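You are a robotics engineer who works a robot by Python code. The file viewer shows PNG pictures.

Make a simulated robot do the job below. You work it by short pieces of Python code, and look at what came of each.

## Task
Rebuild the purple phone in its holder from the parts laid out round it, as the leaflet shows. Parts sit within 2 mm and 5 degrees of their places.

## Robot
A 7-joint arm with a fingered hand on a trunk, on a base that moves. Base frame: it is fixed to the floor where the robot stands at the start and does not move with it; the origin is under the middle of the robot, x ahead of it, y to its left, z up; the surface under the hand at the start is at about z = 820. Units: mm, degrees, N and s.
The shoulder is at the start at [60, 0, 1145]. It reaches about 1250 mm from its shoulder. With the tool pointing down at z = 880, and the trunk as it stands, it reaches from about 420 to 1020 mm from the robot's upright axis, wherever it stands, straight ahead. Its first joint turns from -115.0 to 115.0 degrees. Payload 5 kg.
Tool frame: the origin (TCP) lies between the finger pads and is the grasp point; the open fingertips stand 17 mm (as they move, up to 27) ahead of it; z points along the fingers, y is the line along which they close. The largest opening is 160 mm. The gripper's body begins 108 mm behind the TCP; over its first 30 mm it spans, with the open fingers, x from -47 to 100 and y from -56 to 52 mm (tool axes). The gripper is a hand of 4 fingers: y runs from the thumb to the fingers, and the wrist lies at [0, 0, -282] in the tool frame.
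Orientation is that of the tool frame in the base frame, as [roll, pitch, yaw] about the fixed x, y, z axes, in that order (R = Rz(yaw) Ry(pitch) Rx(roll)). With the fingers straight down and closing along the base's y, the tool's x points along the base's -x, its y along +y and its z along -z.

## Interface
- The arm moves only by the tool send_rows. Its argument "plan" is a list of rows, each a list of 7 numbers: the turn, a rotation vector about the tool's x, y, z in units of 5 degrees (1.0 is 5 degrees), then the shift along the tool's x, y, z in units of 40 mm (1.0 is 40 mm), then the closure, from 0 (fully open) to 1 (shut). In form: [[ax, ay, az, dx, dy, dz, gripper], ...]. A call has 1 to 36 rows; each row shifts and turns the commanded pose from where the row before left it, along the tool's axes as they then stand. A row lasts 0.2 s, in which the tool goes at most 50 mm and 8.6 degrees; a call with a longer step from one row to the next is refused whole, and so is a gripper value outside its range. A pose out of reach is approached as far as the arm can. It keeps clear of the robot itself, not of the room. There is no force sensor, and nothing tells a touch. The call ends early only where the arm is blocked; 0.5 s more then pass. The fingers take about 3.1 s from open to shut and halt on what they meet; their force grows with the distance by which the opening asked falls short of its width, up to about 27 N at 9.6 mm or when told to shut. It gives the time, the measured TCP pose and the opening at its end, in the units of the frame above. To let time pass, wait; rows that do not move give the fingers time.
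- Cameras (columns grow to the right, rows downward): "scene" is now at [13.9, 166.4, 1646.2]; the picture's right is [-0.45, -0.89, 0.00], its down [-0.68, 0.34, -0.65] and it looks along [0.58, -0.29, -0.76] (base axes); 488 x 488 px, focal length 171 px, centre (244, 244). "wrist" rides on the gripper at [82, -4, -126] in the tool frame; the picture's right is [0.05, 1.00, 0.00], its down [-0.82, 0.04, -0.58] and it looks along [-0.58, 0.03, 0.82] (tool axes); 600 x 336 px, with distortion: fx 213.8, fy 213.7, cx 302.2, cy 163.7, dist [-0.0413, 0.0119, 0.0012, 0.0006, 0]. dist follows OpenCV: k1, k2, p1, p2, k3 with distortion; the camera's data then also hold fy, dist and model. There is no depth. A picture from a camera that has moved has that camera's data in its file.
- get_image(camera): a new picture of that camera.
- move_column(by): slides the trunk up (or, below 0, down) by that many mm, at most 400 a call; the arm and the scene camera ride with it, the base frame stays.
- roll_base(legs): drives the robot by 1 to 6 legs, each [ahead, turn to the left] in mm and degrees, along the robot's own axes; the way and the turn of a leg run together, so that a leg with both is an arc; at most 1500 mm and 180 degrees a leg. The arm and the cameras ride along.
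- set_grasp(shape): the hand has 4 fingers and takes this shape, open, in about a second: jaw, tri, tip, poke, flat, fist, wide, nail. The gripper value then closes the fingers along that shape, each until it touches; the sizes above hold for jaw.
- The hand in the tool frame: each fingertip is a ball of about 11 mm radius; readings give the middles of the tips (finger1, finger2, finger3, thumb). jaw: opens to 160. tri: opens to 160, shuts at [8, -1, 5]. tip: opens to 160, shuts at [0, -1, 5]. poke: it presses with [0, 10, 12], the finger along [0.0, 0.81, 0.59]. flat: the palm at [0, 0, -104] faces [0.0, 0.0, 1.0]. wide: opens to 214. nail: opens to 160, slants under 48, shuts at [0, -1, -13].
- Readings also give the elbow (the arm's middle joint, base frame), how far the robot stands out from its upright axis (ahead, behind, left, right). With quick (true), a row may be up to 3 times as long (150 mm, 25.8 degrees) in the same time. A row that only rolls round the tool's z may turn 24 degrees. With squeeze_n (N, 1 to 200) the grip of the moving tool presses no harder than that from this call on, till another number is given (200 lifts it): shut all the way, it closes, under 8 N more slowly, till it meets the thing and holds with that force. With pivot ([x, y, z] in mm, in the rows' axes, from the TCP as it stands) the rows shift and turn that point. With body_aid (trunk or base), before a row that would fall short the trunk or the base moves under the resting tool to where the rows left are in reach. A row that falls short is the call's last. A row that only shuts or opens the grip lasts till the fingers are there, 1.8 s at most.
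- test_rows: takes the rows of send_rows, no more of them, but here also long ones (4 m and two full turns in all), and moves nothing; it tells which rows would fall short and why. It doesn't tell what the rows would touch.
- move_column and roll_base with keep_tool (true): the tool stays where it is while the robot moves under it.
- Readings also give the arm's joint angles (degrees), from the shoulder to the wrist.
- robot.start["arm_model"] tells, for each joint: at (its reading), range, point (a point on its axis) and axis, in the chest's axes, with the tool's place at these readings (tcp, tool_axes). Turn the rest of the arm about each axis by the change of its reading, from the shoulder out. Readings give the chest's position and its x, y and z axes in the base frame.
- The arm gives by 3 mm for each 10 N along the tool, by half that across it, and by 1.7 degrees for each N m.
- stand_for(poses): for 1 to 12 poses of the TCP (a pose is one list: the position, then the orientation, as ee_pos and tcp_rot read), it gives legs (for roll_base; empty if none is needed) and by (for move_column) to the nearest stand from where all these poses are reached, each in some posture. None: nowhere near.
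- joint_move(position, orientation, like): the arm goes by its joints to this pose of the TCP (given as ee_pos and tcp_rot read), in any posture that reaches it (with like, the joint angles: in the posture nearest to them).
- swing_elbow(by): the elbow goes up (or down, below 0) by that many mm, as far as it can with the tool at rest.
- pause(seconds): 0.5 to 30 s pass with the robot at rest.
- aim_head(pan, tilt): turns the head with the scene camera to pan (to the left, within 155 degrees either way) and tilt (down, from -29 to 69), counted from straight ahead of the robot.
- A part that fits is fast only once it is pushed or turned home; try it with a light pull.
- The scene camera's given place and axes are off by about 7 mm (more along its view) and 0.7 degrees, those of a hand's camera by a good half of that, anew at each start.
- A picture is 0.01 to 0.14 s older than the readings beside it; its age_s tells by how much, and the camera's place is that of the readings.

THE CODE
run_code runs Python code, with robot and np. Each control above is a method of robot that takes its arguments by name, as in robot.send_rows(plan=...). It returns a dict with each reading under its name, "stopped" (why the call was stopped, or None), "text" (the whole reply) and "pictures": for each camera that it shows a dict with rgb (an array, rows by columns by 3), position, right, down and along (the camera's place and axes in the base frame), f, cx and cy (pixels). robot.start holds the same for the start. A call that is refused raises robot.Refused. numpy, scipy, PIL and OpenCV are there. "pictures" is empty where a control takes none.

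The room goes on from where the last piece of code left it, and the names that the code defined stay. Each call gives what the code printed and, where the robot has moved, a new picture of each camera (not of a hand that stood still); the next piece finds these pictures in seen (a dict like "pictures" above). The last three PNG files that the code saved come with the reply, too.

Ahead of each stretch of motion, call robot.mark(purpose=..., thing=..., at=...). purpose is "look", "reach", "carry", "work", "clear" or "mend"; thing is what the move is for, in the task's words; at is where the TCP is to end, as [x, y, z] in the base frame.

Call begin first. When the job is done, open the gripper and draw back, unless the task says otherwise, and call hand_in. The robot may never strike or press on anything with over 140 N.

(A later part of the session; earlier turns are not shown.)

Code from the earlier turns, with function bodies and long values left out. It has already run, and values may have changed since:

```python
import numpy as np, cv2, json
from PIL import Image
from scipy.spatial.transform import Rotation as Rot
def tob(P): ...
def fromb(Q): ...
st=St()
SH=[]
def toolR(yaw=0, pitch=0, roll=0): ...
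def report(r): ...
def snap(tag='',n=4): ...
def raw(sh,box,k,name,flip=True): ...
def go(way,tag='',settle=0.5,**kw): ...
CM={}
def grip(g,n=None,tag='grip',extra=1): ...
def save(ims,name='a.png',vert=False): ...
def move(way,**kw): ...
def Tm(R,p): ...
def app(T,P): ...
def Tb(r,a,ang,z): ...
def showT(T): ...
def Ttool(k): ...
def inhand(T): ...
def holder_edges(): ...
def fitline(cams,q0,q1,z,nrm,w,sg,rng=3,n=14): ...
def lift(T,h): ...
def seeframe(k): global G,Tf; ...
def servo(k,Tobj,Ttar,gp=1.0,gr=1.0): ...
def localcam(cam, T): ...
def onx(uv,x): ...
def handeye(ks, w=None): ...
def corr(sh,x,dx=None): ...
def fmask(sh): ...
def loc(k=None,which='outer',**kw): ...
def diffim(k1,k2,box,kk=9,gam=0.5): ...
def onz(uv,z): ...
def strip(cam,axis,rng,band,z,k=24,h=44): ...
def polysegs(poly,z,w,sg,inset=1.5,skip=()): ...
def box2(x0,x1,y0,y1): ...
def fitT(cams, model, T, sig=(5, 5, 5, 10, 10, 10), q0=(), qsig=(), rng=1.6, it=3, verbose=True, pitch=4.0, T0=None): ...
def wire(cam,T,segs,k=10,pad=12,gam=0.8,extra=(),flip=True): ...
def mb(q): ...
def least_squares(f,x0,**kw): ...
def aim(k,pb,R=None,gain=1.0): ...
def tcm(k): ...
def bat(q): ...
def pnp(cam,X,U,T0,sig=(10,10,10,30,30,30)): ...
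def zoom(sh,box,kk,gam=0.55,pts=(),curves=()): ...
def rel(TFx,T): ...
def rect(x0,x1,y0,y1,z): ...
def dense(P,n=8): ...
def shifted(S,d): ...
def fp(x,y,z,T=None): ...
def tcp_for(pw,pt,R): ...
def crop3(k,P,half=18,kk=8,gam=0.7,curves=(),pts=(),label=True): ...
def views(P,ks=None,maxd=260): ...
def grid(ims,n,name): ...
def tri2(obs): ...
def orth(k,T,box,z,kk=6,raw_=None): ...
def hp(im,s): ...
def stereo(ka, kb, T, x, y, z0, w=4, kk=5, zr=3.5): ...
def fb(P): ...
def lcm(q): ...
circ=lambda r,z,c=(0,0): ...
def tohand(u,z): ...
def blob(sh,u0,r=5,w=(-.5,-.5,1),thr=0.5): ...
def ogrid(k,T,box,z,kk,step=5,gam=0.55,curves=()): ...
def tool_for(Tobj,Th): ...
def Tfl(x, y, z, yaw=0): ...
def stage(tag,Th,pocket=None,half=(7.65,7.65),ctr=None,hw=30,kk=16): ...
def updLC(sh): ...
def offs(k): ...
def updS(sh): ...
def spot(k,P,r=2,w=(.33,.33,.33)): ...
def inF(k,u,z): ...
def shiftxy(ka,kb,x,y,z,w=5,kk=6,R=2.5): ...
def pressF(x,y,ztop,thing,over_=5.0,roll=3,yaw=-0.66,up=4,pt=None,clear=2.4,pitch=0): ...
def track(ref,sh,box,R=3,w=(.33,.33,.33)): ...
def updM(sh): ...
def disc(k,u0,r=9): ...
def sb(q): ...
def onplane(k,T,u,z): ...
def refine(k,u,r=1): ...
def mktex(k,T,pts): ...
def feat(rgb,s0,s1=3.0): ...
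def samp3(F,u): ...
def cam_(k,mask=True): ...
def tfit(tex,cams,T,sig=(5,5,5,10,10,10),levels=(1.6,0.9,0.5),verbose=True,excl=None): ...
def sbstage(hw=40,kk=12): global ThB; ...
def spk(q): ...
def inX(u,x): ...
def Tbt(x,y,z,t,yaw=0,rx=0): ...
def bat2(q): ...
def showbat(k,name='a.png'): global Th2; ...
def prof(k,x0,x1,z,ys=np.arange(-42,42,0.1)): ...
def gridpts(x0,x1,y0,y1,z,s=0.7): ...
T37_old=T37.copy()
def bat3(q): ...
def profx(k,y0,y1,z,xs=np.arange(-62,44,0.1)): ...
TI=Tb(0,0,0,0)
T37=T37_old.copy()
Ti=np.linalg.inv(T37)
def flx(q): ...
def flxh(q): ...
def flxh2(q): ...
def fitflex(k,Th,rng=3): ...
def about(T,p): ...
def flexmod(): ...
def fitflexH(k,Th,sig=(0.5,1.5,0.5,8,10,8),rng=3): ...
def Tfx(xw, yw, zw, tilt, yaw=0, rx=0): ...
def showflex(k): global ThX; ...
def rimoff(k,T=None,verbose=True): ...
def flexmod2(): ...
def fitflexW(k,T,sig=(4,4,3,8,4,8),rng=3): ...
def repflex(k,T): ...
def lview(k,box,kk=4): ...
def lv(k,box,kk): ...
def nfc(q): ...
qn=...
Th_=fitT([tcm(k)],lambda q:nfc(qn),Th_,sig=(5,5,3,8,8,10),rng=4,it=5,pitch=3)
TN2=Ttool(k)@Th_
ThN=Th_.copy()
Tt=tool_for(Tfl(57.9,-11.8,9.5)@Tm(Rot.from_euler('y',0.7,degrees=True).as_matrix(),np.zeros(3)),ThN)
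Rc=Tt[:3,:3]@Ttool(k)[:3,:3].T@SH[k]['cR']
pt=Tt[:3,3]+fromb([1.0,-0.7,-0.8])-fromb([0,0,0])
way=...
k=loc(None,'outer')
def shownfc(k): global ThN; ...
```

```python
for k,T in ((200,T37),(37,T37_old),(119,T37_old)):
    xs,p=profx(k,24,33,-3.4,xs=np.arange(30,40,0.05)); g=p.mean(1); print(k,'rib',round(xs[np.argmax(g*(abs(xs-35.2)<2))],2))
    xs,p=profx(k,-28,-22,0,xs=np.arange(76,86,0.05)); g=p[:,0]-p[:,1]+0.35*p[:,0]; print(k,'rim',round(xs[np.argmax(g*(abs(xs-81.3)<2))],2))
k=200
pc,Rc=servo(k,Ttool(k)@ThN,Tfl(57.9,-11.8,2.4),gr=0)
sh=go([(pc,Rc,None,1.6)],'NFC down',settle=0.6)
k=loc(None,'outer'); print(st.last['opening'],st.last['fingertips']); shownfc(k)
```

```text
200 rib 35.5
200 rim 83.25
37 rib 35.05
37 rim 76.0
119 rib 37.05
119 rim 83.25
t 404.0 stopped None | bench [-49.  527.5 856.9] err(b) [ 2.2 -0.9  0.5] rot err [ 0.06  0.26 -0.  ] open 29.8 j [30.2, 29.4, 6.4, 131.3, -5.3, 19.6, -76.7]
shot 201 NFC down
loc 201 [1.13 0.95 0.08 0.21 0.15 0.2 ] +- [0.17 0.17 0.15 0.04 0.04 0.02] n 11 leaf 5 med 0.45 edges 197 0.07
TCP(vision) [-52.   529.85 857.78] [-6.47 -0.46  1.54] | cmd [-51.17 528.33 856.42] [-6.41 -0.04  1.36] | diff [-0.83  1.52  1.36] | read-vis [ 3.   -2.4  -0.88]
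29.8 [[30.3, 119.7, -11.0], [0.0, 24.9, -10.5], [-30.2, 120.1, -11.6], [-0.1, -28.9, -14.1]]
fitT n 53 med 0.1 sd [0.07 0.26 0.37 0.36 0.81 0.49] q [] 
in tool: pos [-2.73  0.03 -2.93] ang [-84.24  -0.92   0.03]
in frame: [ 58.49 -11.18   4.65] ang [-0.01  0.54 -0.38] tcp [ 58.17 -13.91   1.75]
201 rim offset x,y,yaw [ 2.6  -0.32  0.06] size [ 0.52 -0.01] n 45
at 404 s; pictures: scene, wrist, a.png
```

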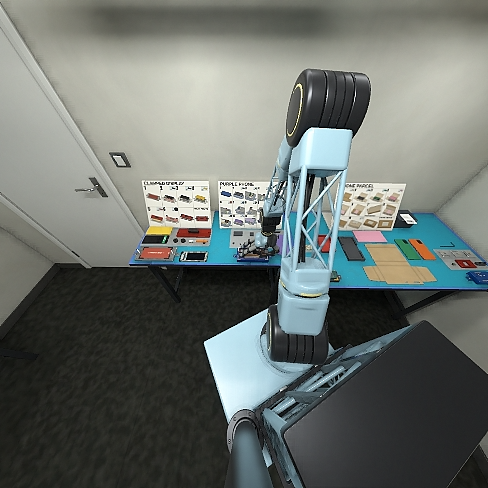

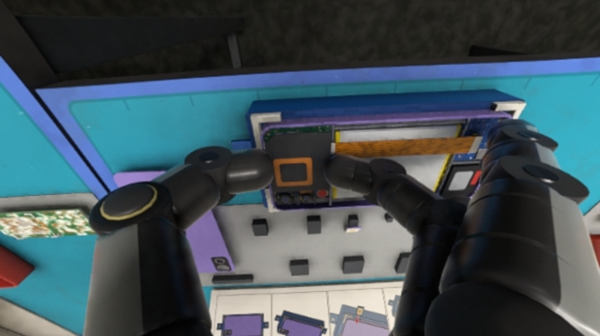

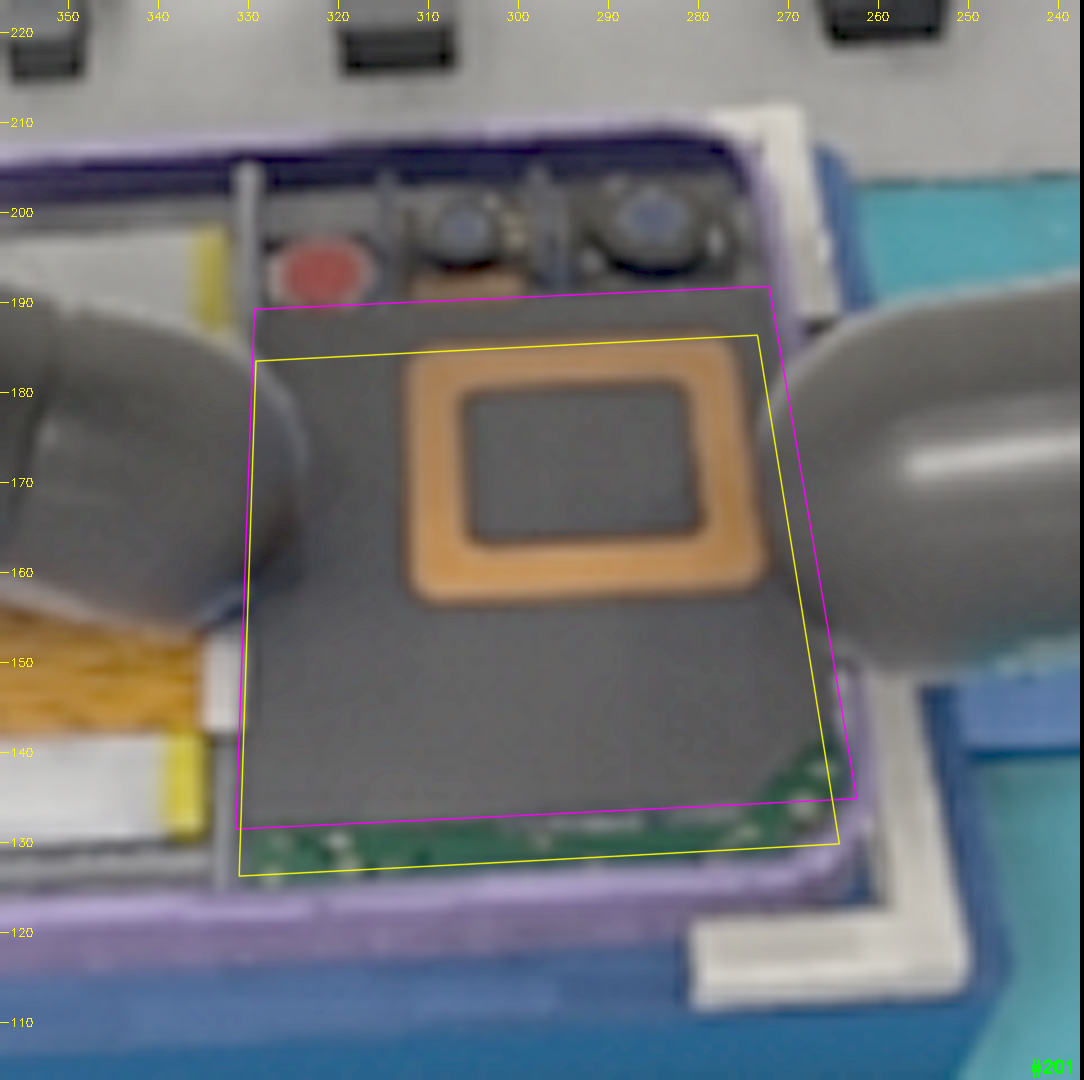

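```python
r=move([(st.p+fromb([-0.4,-0.4,-2.4]),None,None,1.3)])
robot.mark(purpose='clear',thing='NFC plate',at=[float(v) for v in st.p])
sh=grip(0.765,None,'release NFC',1)
r=robot.pause(seconds=0.5); st.last=r; sh=snap('after release'); k=loc(None,'outer'); print(r['opening'],r['fingertips'])
TNf=fitT([cam_(k)],lambda q:nfc(qn)[5:],Tfl(58,-11.5,0),sig=(5,5,2,5,5,10),rng=5,it=5,pitch=2); print(rel(T37,TNf),'tcp',(Ti@Ttool(k))[:3,3].round(2)); Th_=np.linalg.inv(Ttool(k))@TNf; print(inhand(Th_),app(Th_,[[-20.9,0,0],[20.9,0,0]]).round(1))
save([crop3(k,TNf[:3,3],60,9,curves=[(app(TNf,dense(rect(-20.9,20.9,-23.3,23.3,0))),(255,0,255)),(app(T37,dense(rect(37.3,79.1,-35.1,11.5,-0.7))),(255,255,0))],gam=0.55)],'a.png')
```

```text
t 405.7 stopped None | bench [-49.9 528.1 854.3] err(b) [1.7 0.2 0.3] rot err [ 0.06  0.26 -0.  ] open 35.2 j [30.0, 29.7, 6.3, 131.5, -5.4, 19.2, -76.5]
tips [[30.2, 125.0, -14.8], [0.5, 29.2, -11.1], [-29.6, 124.0, -14.7], [0.1, -33.0, -13.8]]
shot 202 release NFC
loc 203 [ 0.23  0.75  1.12  0.14 -0.09  0.16] +- [0.16 0.15 0.13 0.04 0.04 0.02] n 8 leaf 3 med 0.64 edges 199 0.07
TCP(vision) [-52.53 529.02 854.77] [-6.5  -0.45  1.34] | cmd [-51.57 527.93 854.02] [-6.41 -0.04  1.36] | diff [-0.96  1.1   0.75] | read-vis [ 2.64 -0.9  -0.47]
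35.2 [[30.2, 125.0, -14.8], [0.5, 29.2, -11.1], [-29.6, 124.0, -14.7], [0.1, -33.0, -13.8]]
fitT n 60 med 0.1 sd [0.07 0.28 0.41 0.38 0.85 0.44] q [] 
in frame: [ 58.75 -11.3    0.44] ang [-0.59 -1.23 -0.7 ] tcp [ 57.65 -14.75  -1.25]
in tool: pos [-3.53 -0.71 -1.74] ang [-84.8   -2.49  -0.26] [[ -1.6  20.1  -0.8]
 [ -5.4 -21.5  -2.6]]
at 406 s; pictures: scene, wrist, a.png
```

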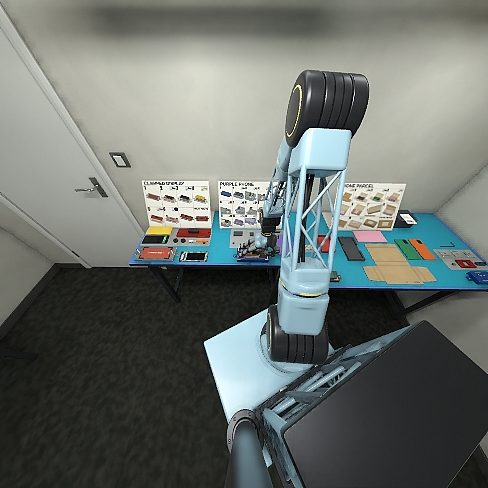

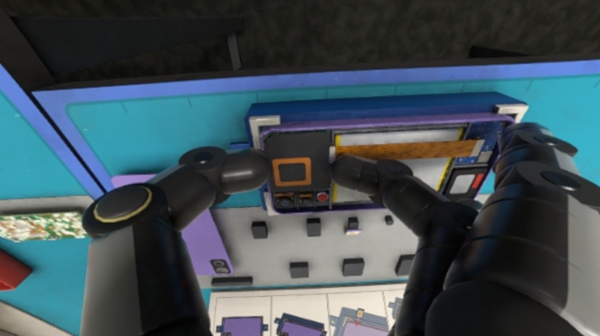

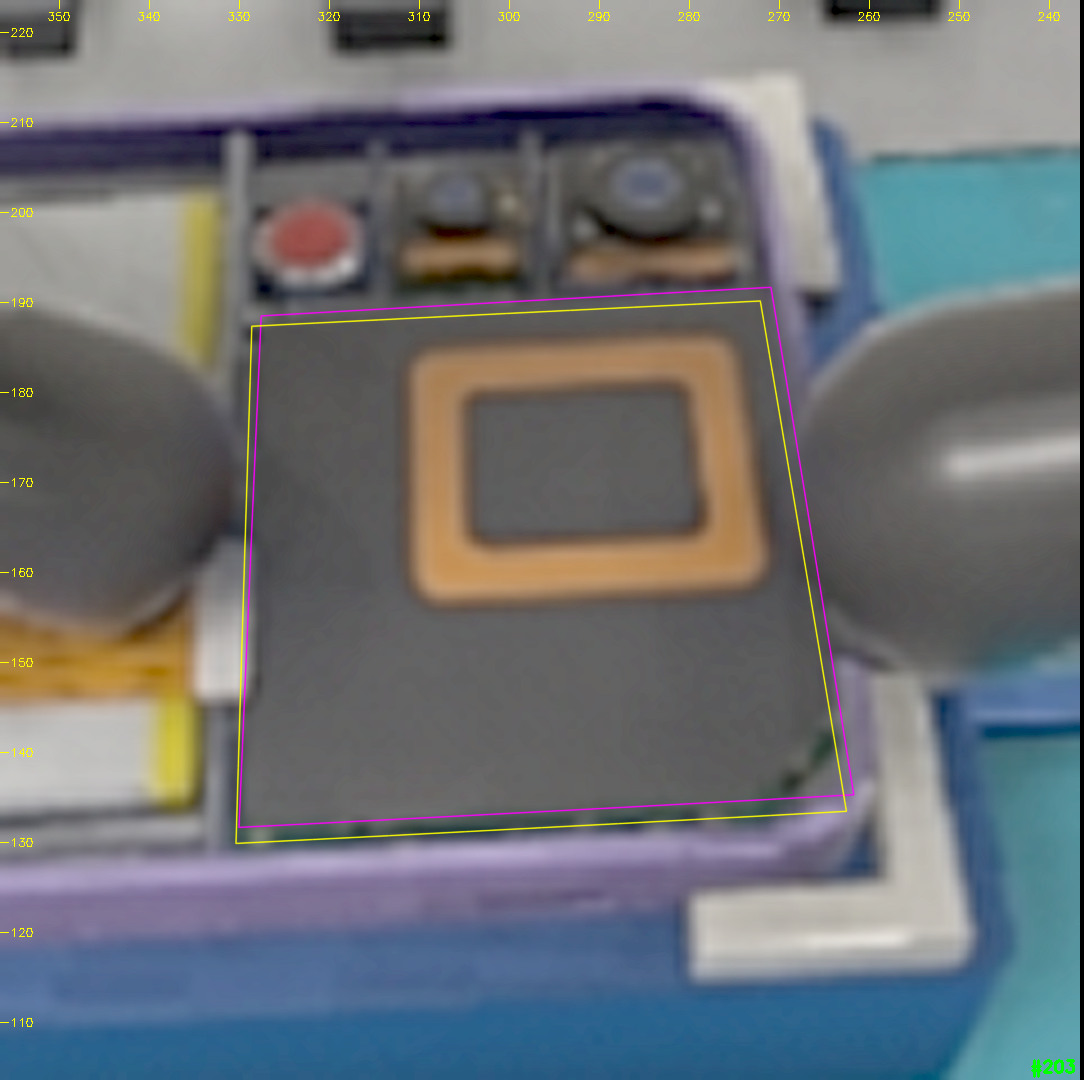

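```python
k=203; off=offs(k)
r=move([(st.p+fromb([0.8,0,0.3]),None,0.715,1)])
Rp=toolR(-5,0,3.5); ptN=[0,-33.5,-1.3]
pa=tcp_for(fp(58.5,-11.5,4.5),ptN,Rp)+off
robot.mark(purpose='work',thing='NFC plate',at=[float(v) for v in pa])
sh=go([(st.p+fromb([0,0,5.5]),None,None,3),(pa,Rp,None,8)],'over NFC',settle=0.6)
k=loc(None,'outer'); print(st.last['opening'],'tips',app(Ti@Ttool(k),np.array(st.last['fingertips'])).round(1).tolist()); rimoff(k)
save([crop3(k,fp(58,-11,0),60,9,curves=[(app(T37,dense(rect(37.3,79.1,-35.1,11.5,-0.7))),(255,255,0))],gam=0.55)],'a.png')
```

```text
t 409.4 stopped None | bench [-82.2 533.  859.4] err(b) [ 1.9 -1.  -1.1] rot err [-0.1   0.09  0.21] open 46.4 j [30.4, 29.6, 9.7, 130.7, -3.6, 19.5, -76.9]
shot 204 over NFC
loc 204 [-0.21  0.38 -0.32  0.11  0.06  0.23] +- [0.18 0.14 0.11 0.03 0.05 0.02] n 10 leaf 5 med 0.55 edges 201 0.06
TCP(vision) [-85.47 535.04 859.88] [-5.25 -0.23  3.76] | cmd [-84.06 534.08 860.53] [-5.  -0.   3.5] | diff [-1.41  0.96 -0.65] | read-vis [ 3.3  -2.   -0.48]
46.4 tips [[-101.2, -29.3, 26.6], [-7.3, -7.5, 16.6], [-95.5, 30.2, 26.1], [60.7, -11.8, 15.4]]
204 rim offset x,y,yaw [ 1.04 -0.28  0.24] size [ 0.42 -0.  ] n 49
at 409 s; pictures: scene, wrist, a.png
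```

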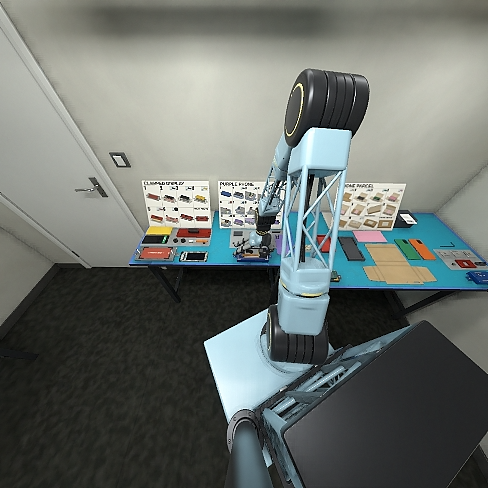

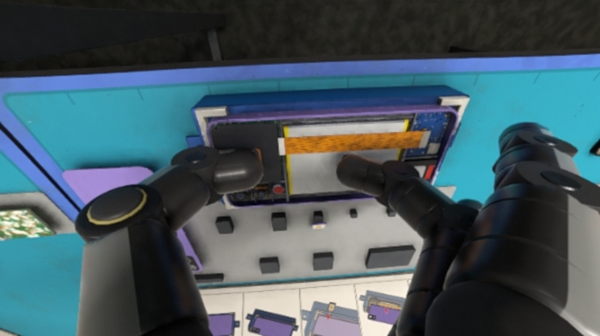

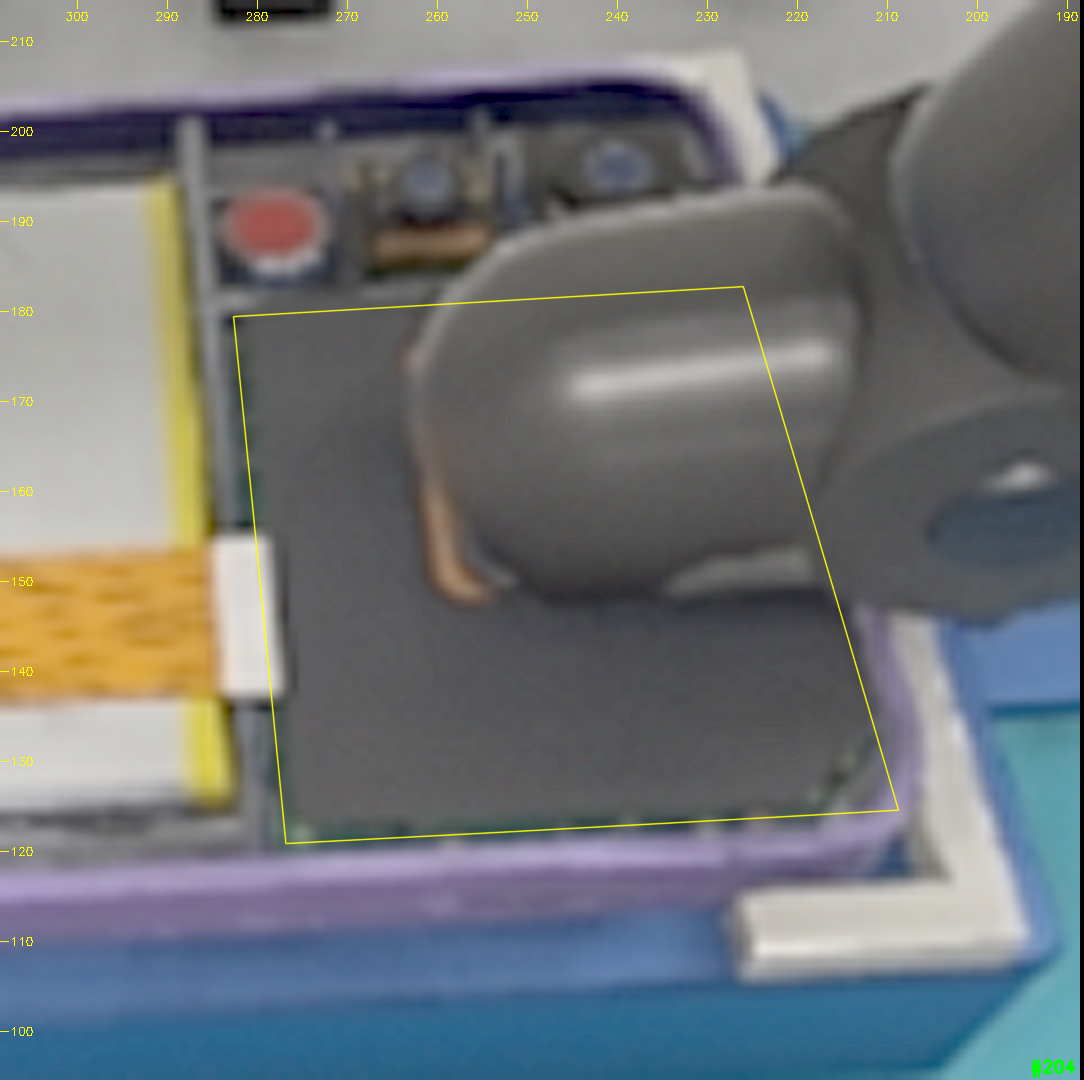

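```python
Rp=toolR(-5,0,2.3); pb=tcp_for(fp(57.5,-11.0,-5.6),ptN,Rp)+fromb([1.2,-1,-1.0])-fromb([0,0,0])
sh=go([(pb,Rp,None,2)],'press NFC',settle=0.6)
k=loc(None,'outer'); print('tips',app(Ti@Ttool(k),np.array(st.last['fingertips'])).round(1).tolist()); rimoff(k)
save([crop3(k,fp(58,-11,0),60,9,curves=[(app(T37,dense(rect(37.3,79.1,-35.1,11.5,-0.7))),(255,255,0))],gam=0.55)],'a.png')
print(views(fromb([78,600,831.5]),list(CM),260))
```

```text
t 411.7 stopped None | bench [-83.6 534.9 855.1] err(b) [1.2 0.2 5.6] rot err [ 0.5  -0.11  0.2 ] open 43.0 j [26.8, 30.2, 6.9, 130.3, -5.1, 19.3, -74.3]
shot 205 press NFC
loc 205 [0.01 0.6  0.53 0.15 0.04 0.26] +- [0.18 0.12 0.1  0.03 0.04 0.02] n 9 leaf 4 med 0.42 edges 195 0.06
TCP(vision) [-86.42 536.64 854.62] [-5.27 -0.04  1.92] | cmd [-84.85 534.71 849.48] [-5.  -0.   2.3] | diff [-1.57  1.93  5.14] | read-vis [ 2.77 -1.77  0.48]
tips [[-102.8, -27.7, 17.3], [-8.6, -5.9, 10.3], [-97.1, 31.8, 17.0], [59.1, -10.3, 11.3]]
205 rim offset x,y,yaw [2.63 0.04 0.17] size [ 0.57 -0.01] n 45
[(5, 195, [-28, 644, 1062]), (37, 162, [-87, 540, 992]), (88, 183, [-35, 487, 983]), (89, 177, [-36, 487, 976]), (90, 176, [-33, 488, 976]), (91, 176, [-36, 489, 976]), (93, 176, [-36, 489, 976]), (94, 173, [-53, 489, 975]), (95, 184, [-75, 494, 994]), (101, 180, [-48, 488, 985]), (102, 173, [-48, 488, 976]), (104, 173, [-48, 488, 976]), (105, 171, [-67, 489, 975]), (106, 179, [-83, 500, 995]), (113, 183, [-63, 486, 983]), (114, 178, [-65, 487, 978]), (115, 177, [-64, 487, 977]), (117, 177, [-64, 487, 976]), (120, 182, [-44, 510, 999]), (121, 121, [-53, 614, 977]), (122, 106, [-52, 610, 961]), (124, 107, [-52, 610, 962]), (125, 115, [-52, 612, 971]), (126, 125, [-51, 624, 976]), (127, 115, [-50, 620, 966]), (128, 114, [-51, 619, 965]), (130, 114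, [-51, 619, 965]), (131, 116, [-51, 621, 968]), (132, 113, [-50, 617, 966]), (133, 114, [-49, 610, 968]), (134, 135, [-55, 567, 988]), (146, 140, [-5, 553, 966]), (147, 127, [-5, 553, 950]), (149, 145, [-4, 554, 973]), (174, 169, [186, 740, 961]), (175, 158, [184, 742, 947]), (176, 157, [185, 742, 946]), (179, 166, [185, 741, 957])]
at 412 s; pictures: scene, wrist, a.png
```

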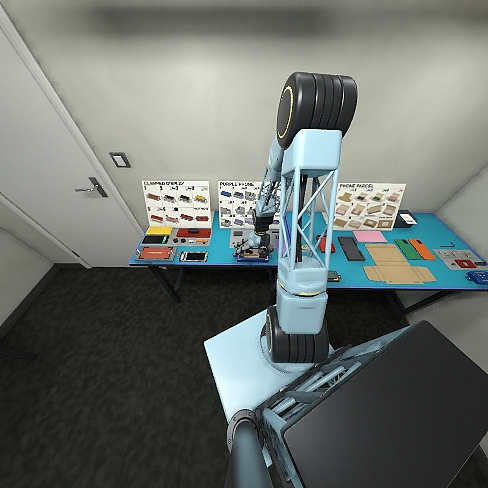

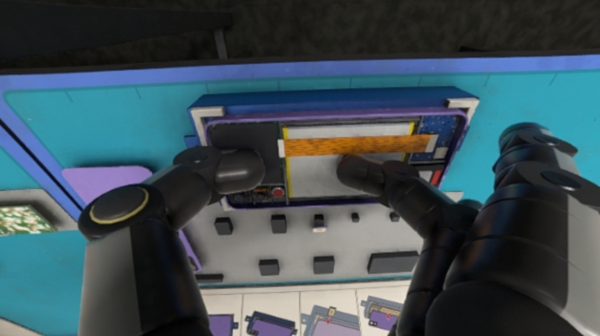

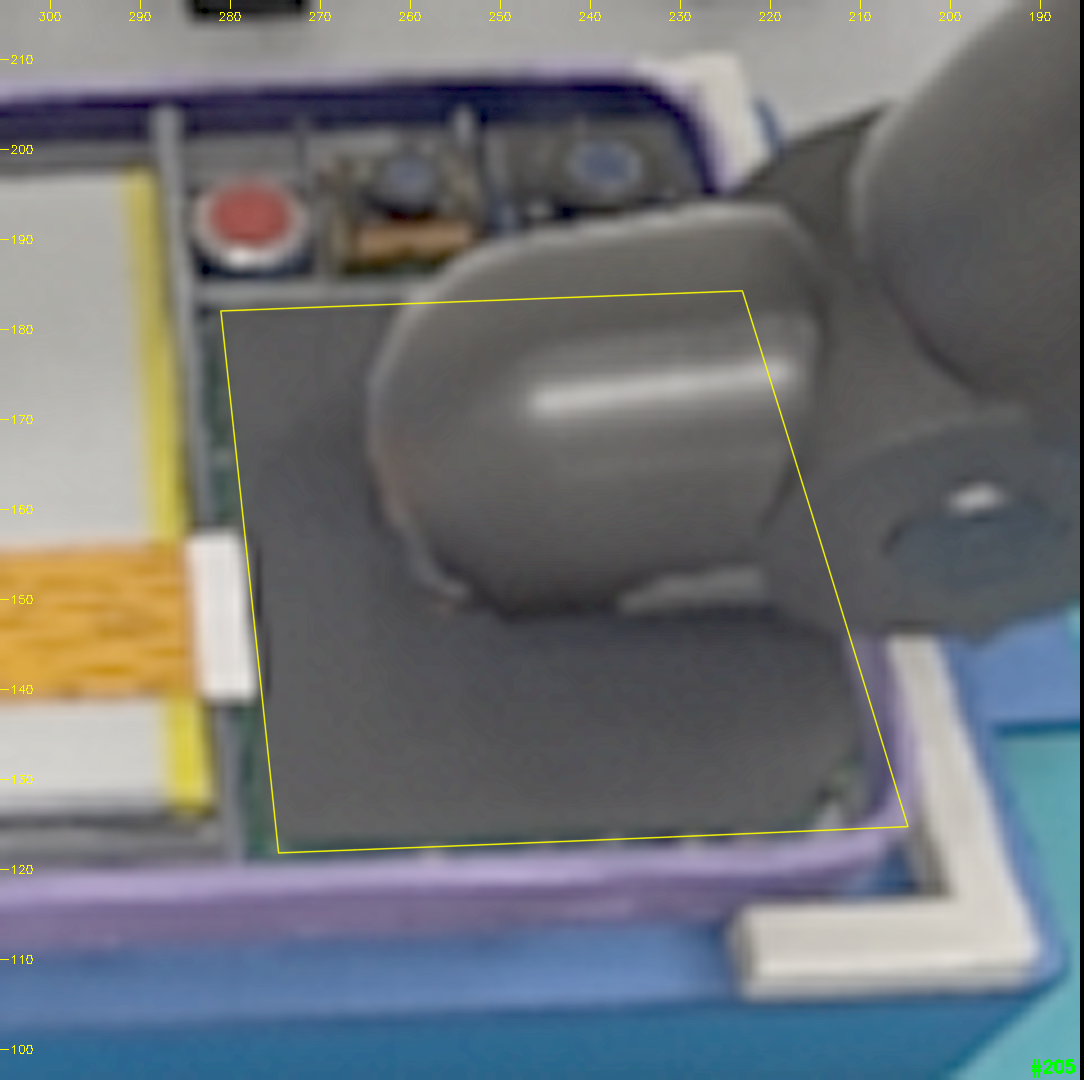

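```python
PU=(0.5,-1,0.5); PR=(1,0,0)
def cov(q):
    L,W=q[:2]; S=lambda a,b,n,sg,w:(np.array(a,float),np.array(b,float),np.array(n,float),sg,w)
    return [S([-L/2+12,W/2,0],[L/2-12,W/2,0],[0,1,0],-1,PU),S([-L/2+12,-W/2,0],[L/2-12,-W/2,0],[0,-1,0],-1,PU),S([L/2,-W/2+12,0],[L/2,W/2-12,0],[1,0,0],-1,PU),S([-L/2,-W/2+12,0],[-L/2,W/2-12,0],[-1,0,0],-1,PU)]
qc=np.array([164,75.4])
TC,qc=fitT([cam_(k) for k in (5,146,147,149,174,175,190,134)],cov,Tb(78,632,88.6,831.5),sig=(5,5,3,2,2,10),q0=qc,qsig=(2,2),rng=2.5,it=4,pitch=4,verbose=2); print(showT(TC))
raw(SH[174],(330,90,570,210),5,'a.png')
raw(SH[190],(0,0,200,180),5,'b.png')
save([ogrid(k,TI,(95,165,560,760),821.3,4.5,step=10,gam=0.7) for k in (5,174,175)],'c.png')
```

```text
fitT n 429 med 0.16 sd [0.04 0.02 0.04 0.06 0.04 0.03] q [163.65  75.97] [(0, 0, -0.1), (0, 1, -0.1), (0, 2, 0.2), (1, 0, 0.1), (1, 1, 0.1), (1, 2, -0.2), (1, 3, -0.0), (2, 0, -0.2), (2, 1, 0.6), (2, 2, -0.0), (2, 3, 0.0), (3, 0, 0.2), (3, 1, -0.1), (3, 2, -0.2), (3, 3, -0.1), (4, 0, 0.0), (4, 1, 0.0), (4, 2, -0.2), (5, 0, -0.3), (5, 1, 0.0), (5, 2, -0.3), (6, 0, -0.4), (6, 1, 0.3), (6, 2, 0.1), (7, 0, 0.2), (7, 1, -0.2)]
pos [ 77.15 631.69 831.58] yaw 88.25 tiltY -0.31 tiltX 0.03
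at 412 s; pictures: a.png, b.png, c.png
```

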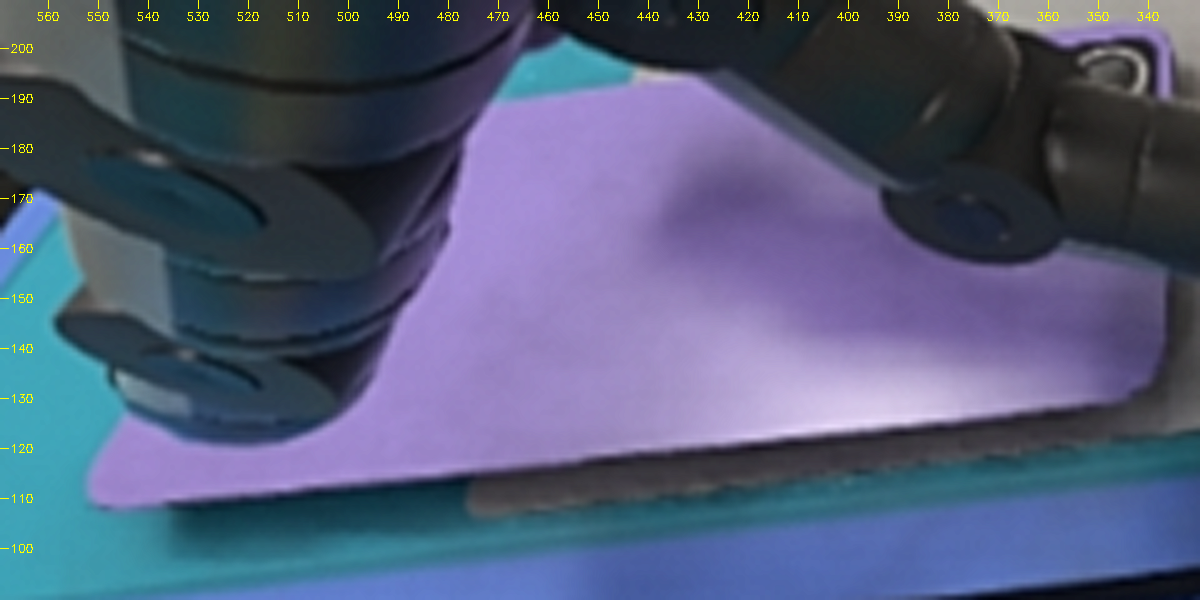

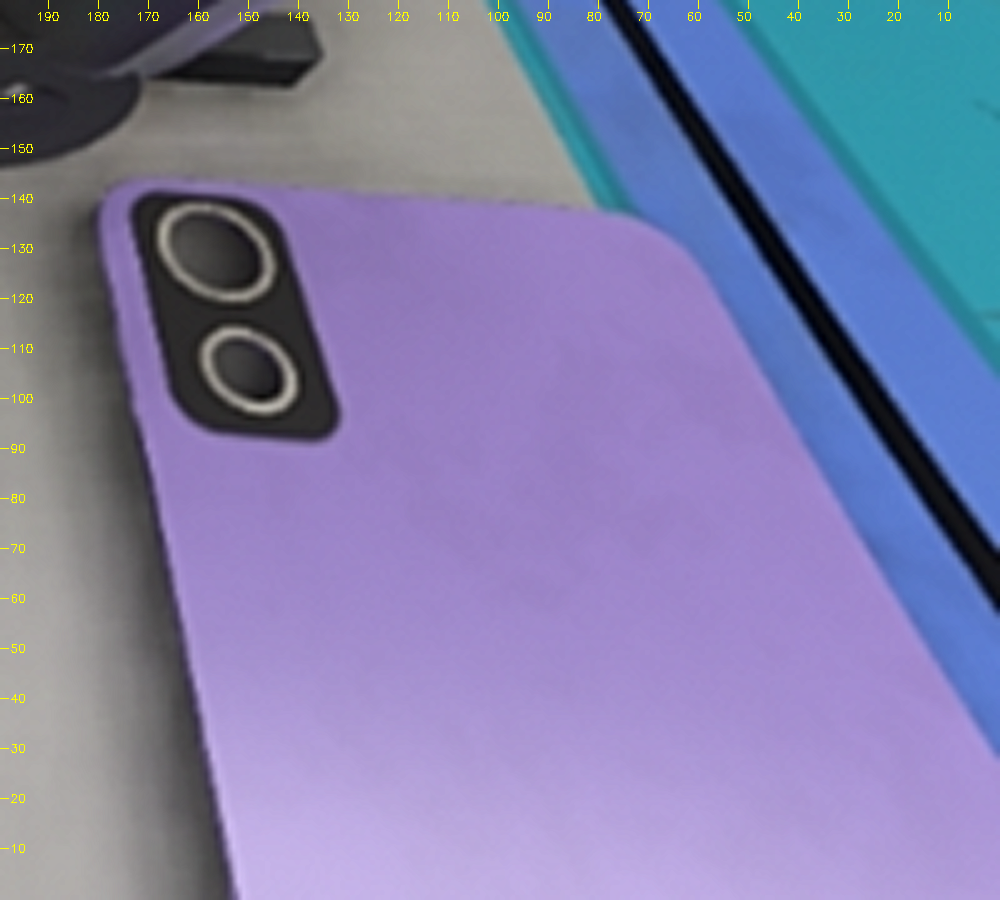

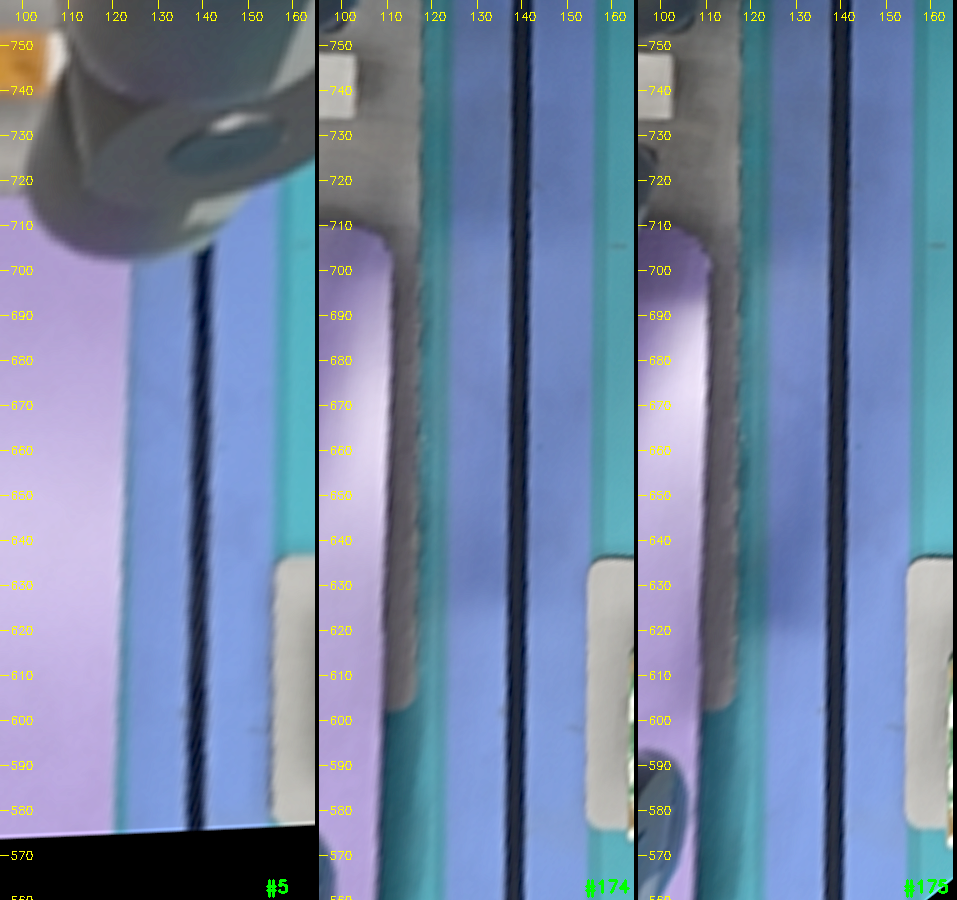

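```python
p2=fromb([-70,555,897])
robot.mark(purpose='clear',thing='NFC plate',at=[float(v) for v in p2])
sh=go([(st.p+fromb([0,0,14]),None,None,5),(p2,toolR(-3,0,1),None,11)],'lift off NFC',settle=0)
robot.mark(purpose='reach',thing='purple back cover',at=[float(v) for v in fromb([75.2,631.7,838.5])])
r=robot.set_grasp(shape='jaw'); st.last=r; st.g=0.0; st.shape='jaw'
report(r); sh=snap('jaw open'); k=loc(None,'outer'); print(r['fingertips']); rimoff(k)
TNf=fitT([cam_(k)],lambda q:nfc(qn)[5:],Tfl(58,-11.5,-0.7),sig=(5,5,0.4,2,2,10),rng=4,it=5,pitch=2); print(rel(T37,TNf))
Image.fromarray(ogrid(k,T37,(-88,88,-44,44),-1.2,7)).save('a.png')
```

```text
t 413.5 stopped None | bench [-68.4 553.  898.4] err(b) [ 1.6 -2.   1.4] rot err [-0.1  -0.21  0.3 ] open 46.2 j [28.5, 26.2, 7.1, 127.7, -4.5, 26.1, -78.1]
shot 206 lift off NFC
t 414.4 stopped None | bench [-68.9 553.9 898. ] err(b) [ 1.1 -1.1  1. ] rot err [ 0.   -0.21  0.3 ] open 158.8 j [28.4, 26.2, 7.0, 127.7, -4.6, 26.0, -78.0]
loc 207 [ 0.06  0.52 -0.47  0.09 -0.03  0.11] +- [0.15 0.17 0.08 0.03 0.03 0.02] n 22 leaf 14 med 0.36 edges 242 0.08
TCP(vision) [-71.15 555.07 898.61] [-3.57  0.04  1.11] | cmd [-70. 555. 897.] [-3. -0.  1.] | diff [-1.15  0.07  1.61] | read-vis [ 2.28 -1.21 -0.61]
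[[29.8, 92.2, 6.8], [0.0, 90.3, 6.8], [-29.3, 92.6, 5.8], [0.6, -88.1, 5.5]]
207 rim offset x,y,yaw [-0.36 -0.47  0.12] size [ 0.1 -0. ] n 48
fitT n 60 med 0.08 sd [0.08 0.13 0.36 0.58 1.04 0.42] q [] 
in frame: [ 58.1  -11.68  -0.71] ang [-1.19 -0.86  0.03]
at 414 s; pictures: scene, wrist, a.png
```

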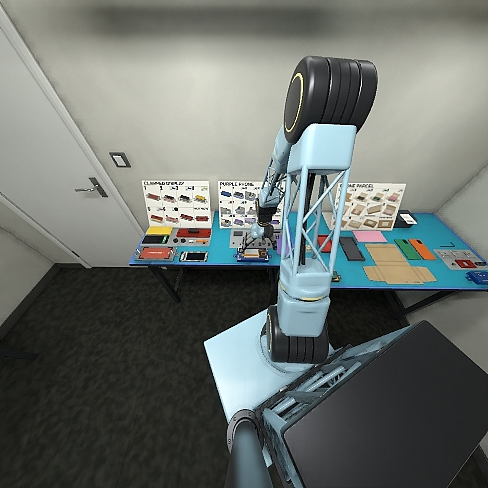

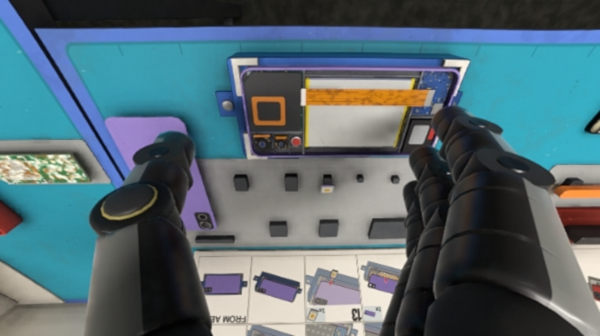

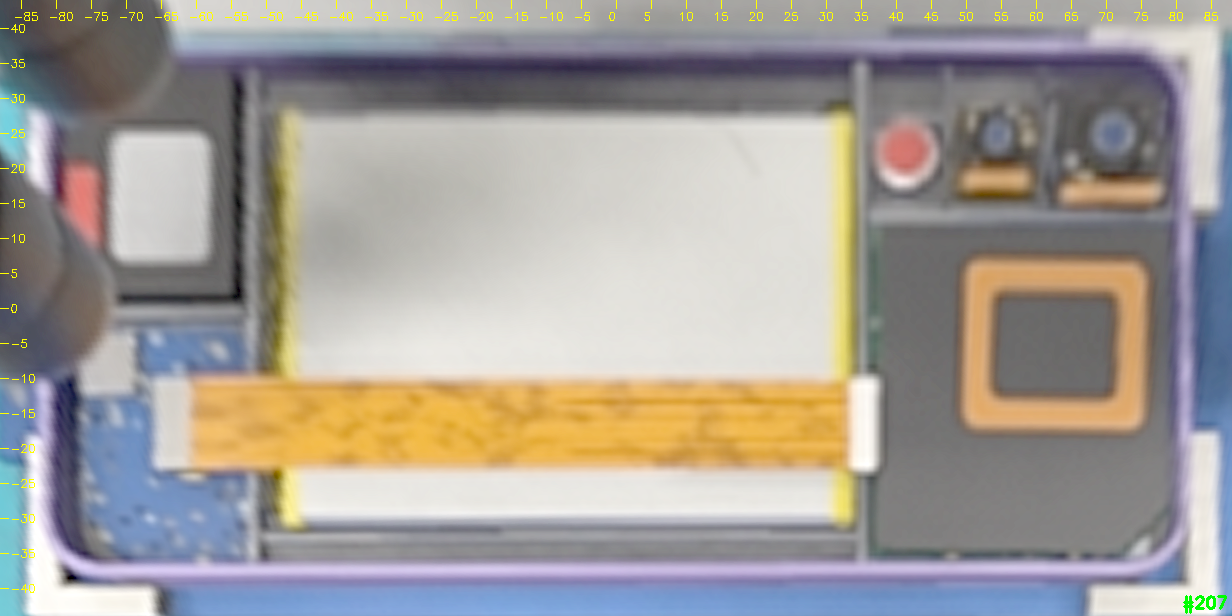

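```python
Rcv=toolR(-1.75,0,0.7); offc=fromb([1.2,-0.5,-0.8])-fromb([0,0,0])
ph=fromb([75.2,631.7,853])+offc
way=[(fromb([55,622,885]),Rcv,0.42,20),(ph+fromb([0,0,10]),Rcv,0.49,10),(ph,Rcv,0.49,6)]
sh=go(way,'hover cover',settle=0.6)
k=loc(None,'outer'); print(st.last['opening'],[tob(p).round(1).tolist() for p in app(Ttool(k),np.array(st.last['fingertips']))])
TC1=fitT([cam_(k)],lambda q:cov(qc),TC,sig=(5,5,3,2,2,10),rng=2.5,it=3,pitch=4); print(showT(TC1))
raw(SH[k],(0,0,600,336),2,'b.png');
```

```text
t 418.3 stopped None | bench [ 77.8 631.3 852. ] err(b) [ 1.4  0.1 -0.2] rot err [-0.2   0.2  -0.05] open 81.8 j [42.9, 36.8, 7.0, 115.2, -7.2, 28.6, -92.6]
shot 208 hover cover
loc 208 [ 0.49 -0.06 -0.23  0.17  0.08  0.1 ] +- [0.33 0.3  0.19 0.07 0.09 0.05] n 5 leaf 4 med 0.34 edges 43 0.08
TCP(vision) [ 76.4  632.1  852.54] [-1.96 -0.27  0.94] | cmd [ 76.4 631.2 852.2] [-1.75 -0.    0.7 ] | diff [0.   0.9  0.34] | read-vis [ 1.37 -0.77 -0.54]
81.8 [[22.6, 603.3, 846.6], [25.3, 634.1, 846.9], [26.4, 664.2, 847.6], [130.5, 630.2, 847.6]]
fitT n 92 med 0.07 sd [0.05 0.09 0.08 0.45 0.08 0.04] q [] 
pos [ 77.3  631.58 831.57] yaw 88.21 tiltY -0.01 tiltX 1.00
at 418 s; pictures: scene, wrist, b.png
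```

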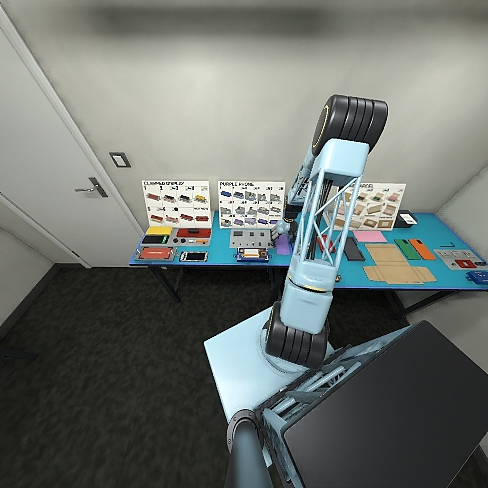

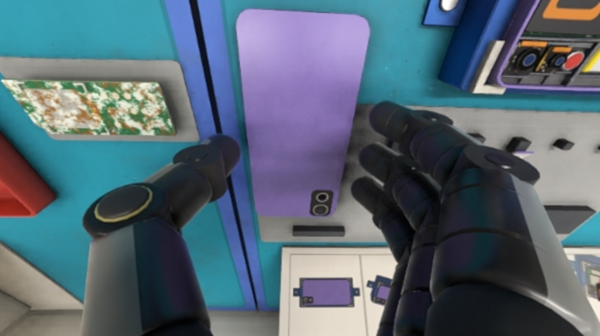

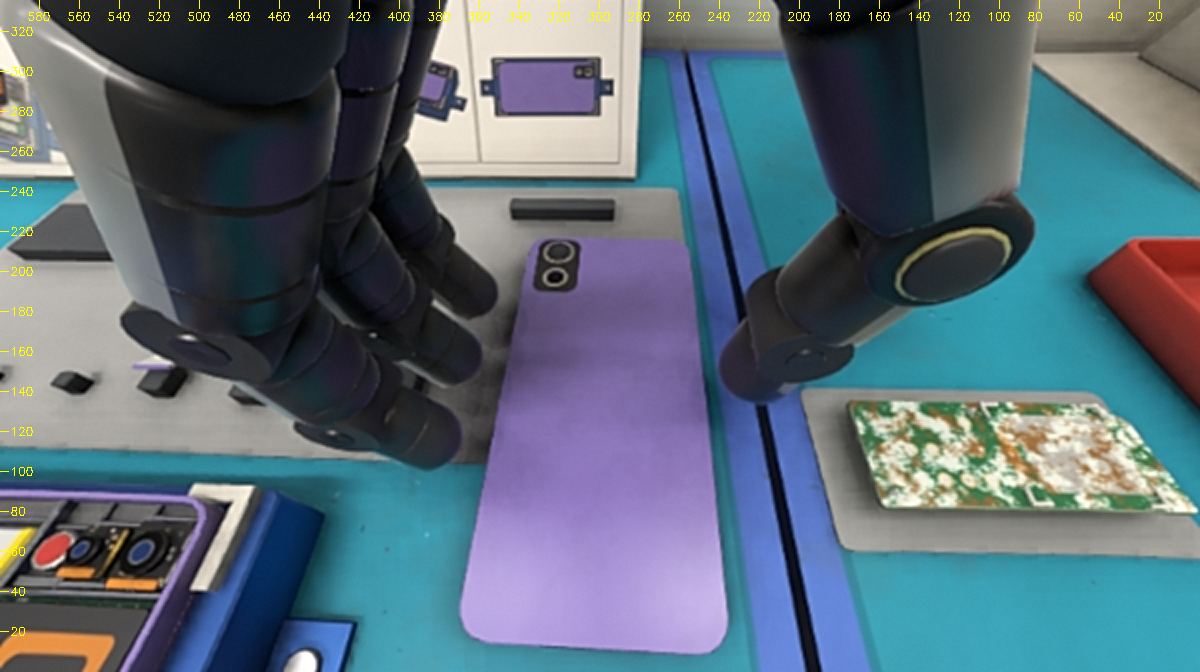

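```python
pc,Rc=aim(208,[75.2,632.3,838.2],toolR(-1.8,0,0.7))
sh=go([(pc+fromb([0,0,4]),Rc,None,4),(pc,Rc,None,1.5)],'down at cover',settle=0.6)
k=loc(None,'outer'); print(st.last['opening'],st.last['fingertips'],[tob(p).round(1).tolist() for p in app(Ttool(k),np.array(st.last['fingertips']))])
TC1=fitT([cam_(k)],lambda q:cov(qc),TC,sig=(5,5,3,2,2,10),rng=2.5,it=3,pitch=4); print(showT(TC1)); print(inhand(np.linalg.inv(Ttool(k))@TC1))
raw(SH[k],(180,90,420,230),5,'b.png');
```

```text
t 420.2 stopped None | bench [ 75.8 631.6 840.8] err(b) [0.6 0.2 2.9] rot err [-0.34 -0.14  0.21] open 81.7 j [42.6, 37.9, 6.9, 115.6, -7.4, 26.7, -92.2]
shot 209 down at cover
loc 209 [ 0.43  0.39  0.6   0.18 -0.01  0.15] +- [0.34 0.29 0.18 0.07 0.09 0.05] n 5 leaf 4 med 0.58 edges 40 0.08
TCP(vision) [ 73.71 631.96 839.94] [-1.98  0.23  1.01] | cmd [ 75.2  631.4  837.86] [-1.59  0.27  0.46] | diff [-1.49  0.56  2.08] | read-vis [ 2.05 -0.4   0.86]
81.7 [[30.6, 52.7, 6.9], [-0.3, 51.0, 6.5], [-30.4, 51.0, 5.6], [0.0, -54.2, 4.0]] [[19.9, 603.2, 833.8], [22.6, 634.0, 834.3], [23.7, 664.1, 835.4], [127.8, 630.1, 835.0]]
fitT n 87 med 0.08 sd [0.05 0.08 0.07 0.41 0.07 0.04] q [] 
pos [ 76.31 631.67 831.49] yaw 88.40 tiltY -0.06 tiltX -0.39
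in tool: pos [ 0.23 -2.77  8.4 ] ang [ 0.37  0.18 -1.4 ]
at 420 s; pictures: scene, wrist, b.png
```

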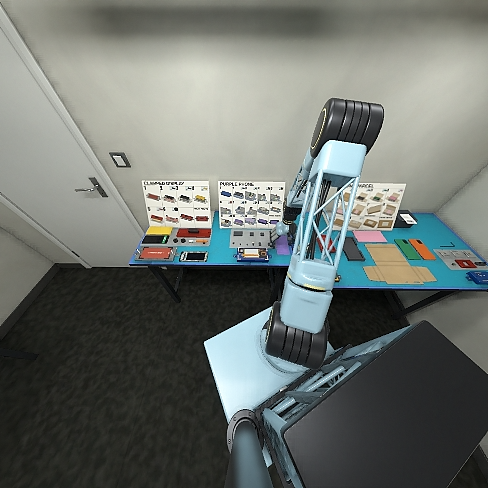

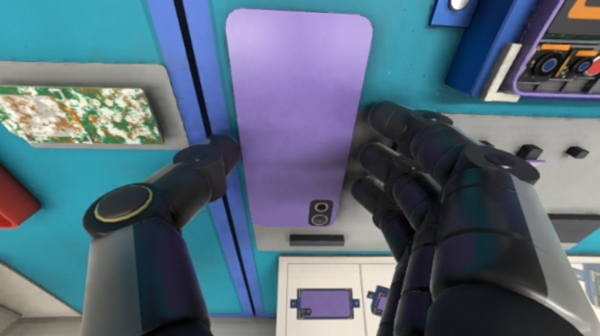

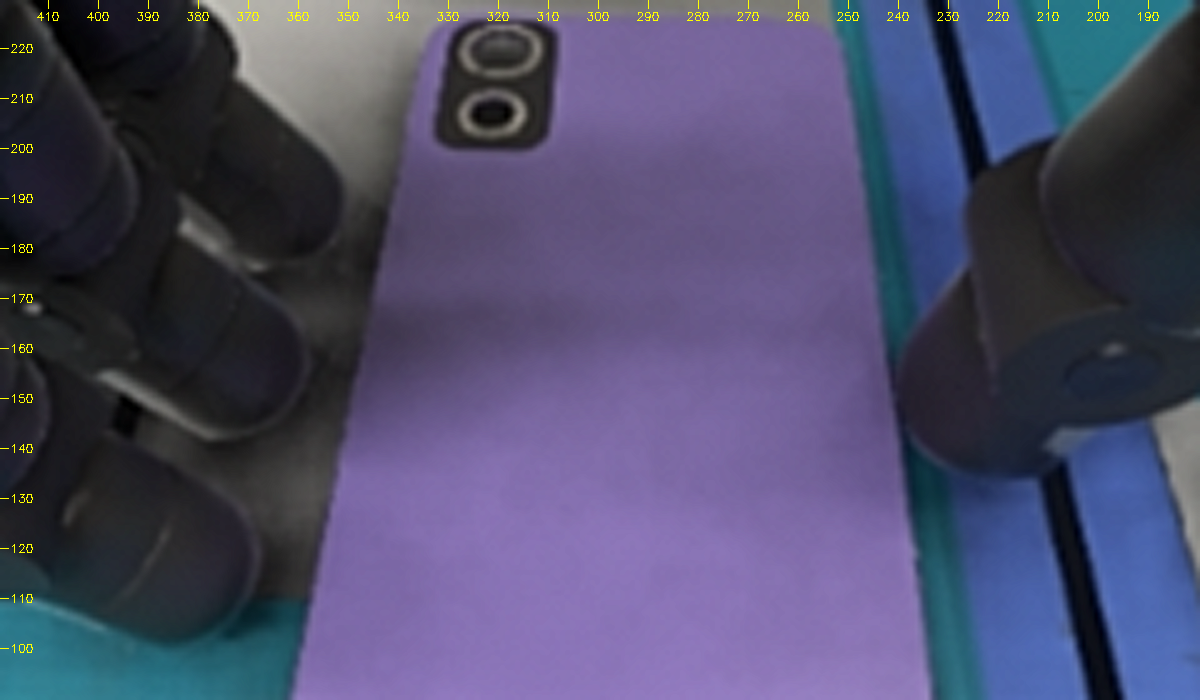

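```python
Rr=st.R@Rot.from_euler('x',-0.0,degrees=True).as_matrix()
Rr=toolR(-1.6,0.2,1.6)
r=move([(st.p+fromb([0.3,0,0]),Rr,None,2)])
sh=grip(1.0,3,'grip cover',1)
r=robot.pause(seconds=0.8); st.last=r; sh=snap('gripped'); k=loc(None,'outer'); print(r['opening'],r['fingertips'],[tob(p).round(1).tolist() for p in app(Ttool(k),np.array(st.last['fingertips']))])
ThC=fitT([tcm(k)],lambda q:cov(qc),np.linalg.inv(Ttool(k))@TC1,sig=(5,5,3,2,2,10),rng=4,it=4,pitch=4); print(inhand(ThC)); print(showT(Ttool(k)@ThC))
raw(SH[k],(180,90,420,230),5,'b.png');
```

```text
t 421.7 stopped None | bench [ 77.1 631.3 841. ] err(b) [ 1.6 -0.1  3.1] rot err [-0.2  -0.01  0.2 ] open 72.5 j [44.0, 38.0, 8.0, 115.4, -6.8, 26.9, -93.4]
tips [[29.7, 45.1, 5.9], [-0.5, 45.3, 5.8], [-30.3, 46.3, 6.3], [-0.8, -50.1, 4.2]]
shot 210 grip cover
loc 211 [ 0.26  0.53  0.85  0.1  -0.02  0.19] +- [0.34 0.29 0.19 0.07 0.09 0.05] n 3 leaf 3 med 0.46 edges 42 0.06
TCP(vision) [ 74.66 631.99 840.25] [-1.98  0.19  1.92] | cmd [ 75.5  631.4  837.86] [-1.6  0.2  1.6] | diff [-0.84  0.6   2.39] | read-vis [ 2.8  -0.7   0.85]
71.7 [[30.4, 45.9, 6.0], [0.0, 45.9, 6.3], [-30.3, 46.3, 6.3], [0.3, -48.6, 3.4]] [[27.6, 603.2, 835.7], [28.6, 633.6, 835.5], [29.3, 663.9, 835.6], [123.1, 630.0, 835.2]]
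fitT n 64 med 0.09 sd [0.05 0.08 0.09 0.39 0.07 0.04] q [] 
in tool: pos [ 0.4  -0.34  8.68] ang [ 0.11 -0.   -1.86]
pos [ 74.69 631.62 831.56] yaw 88.12 tiltY -0.19 tiltX 0.06
at 423 s; pictures: scene, wrist, b.png
```

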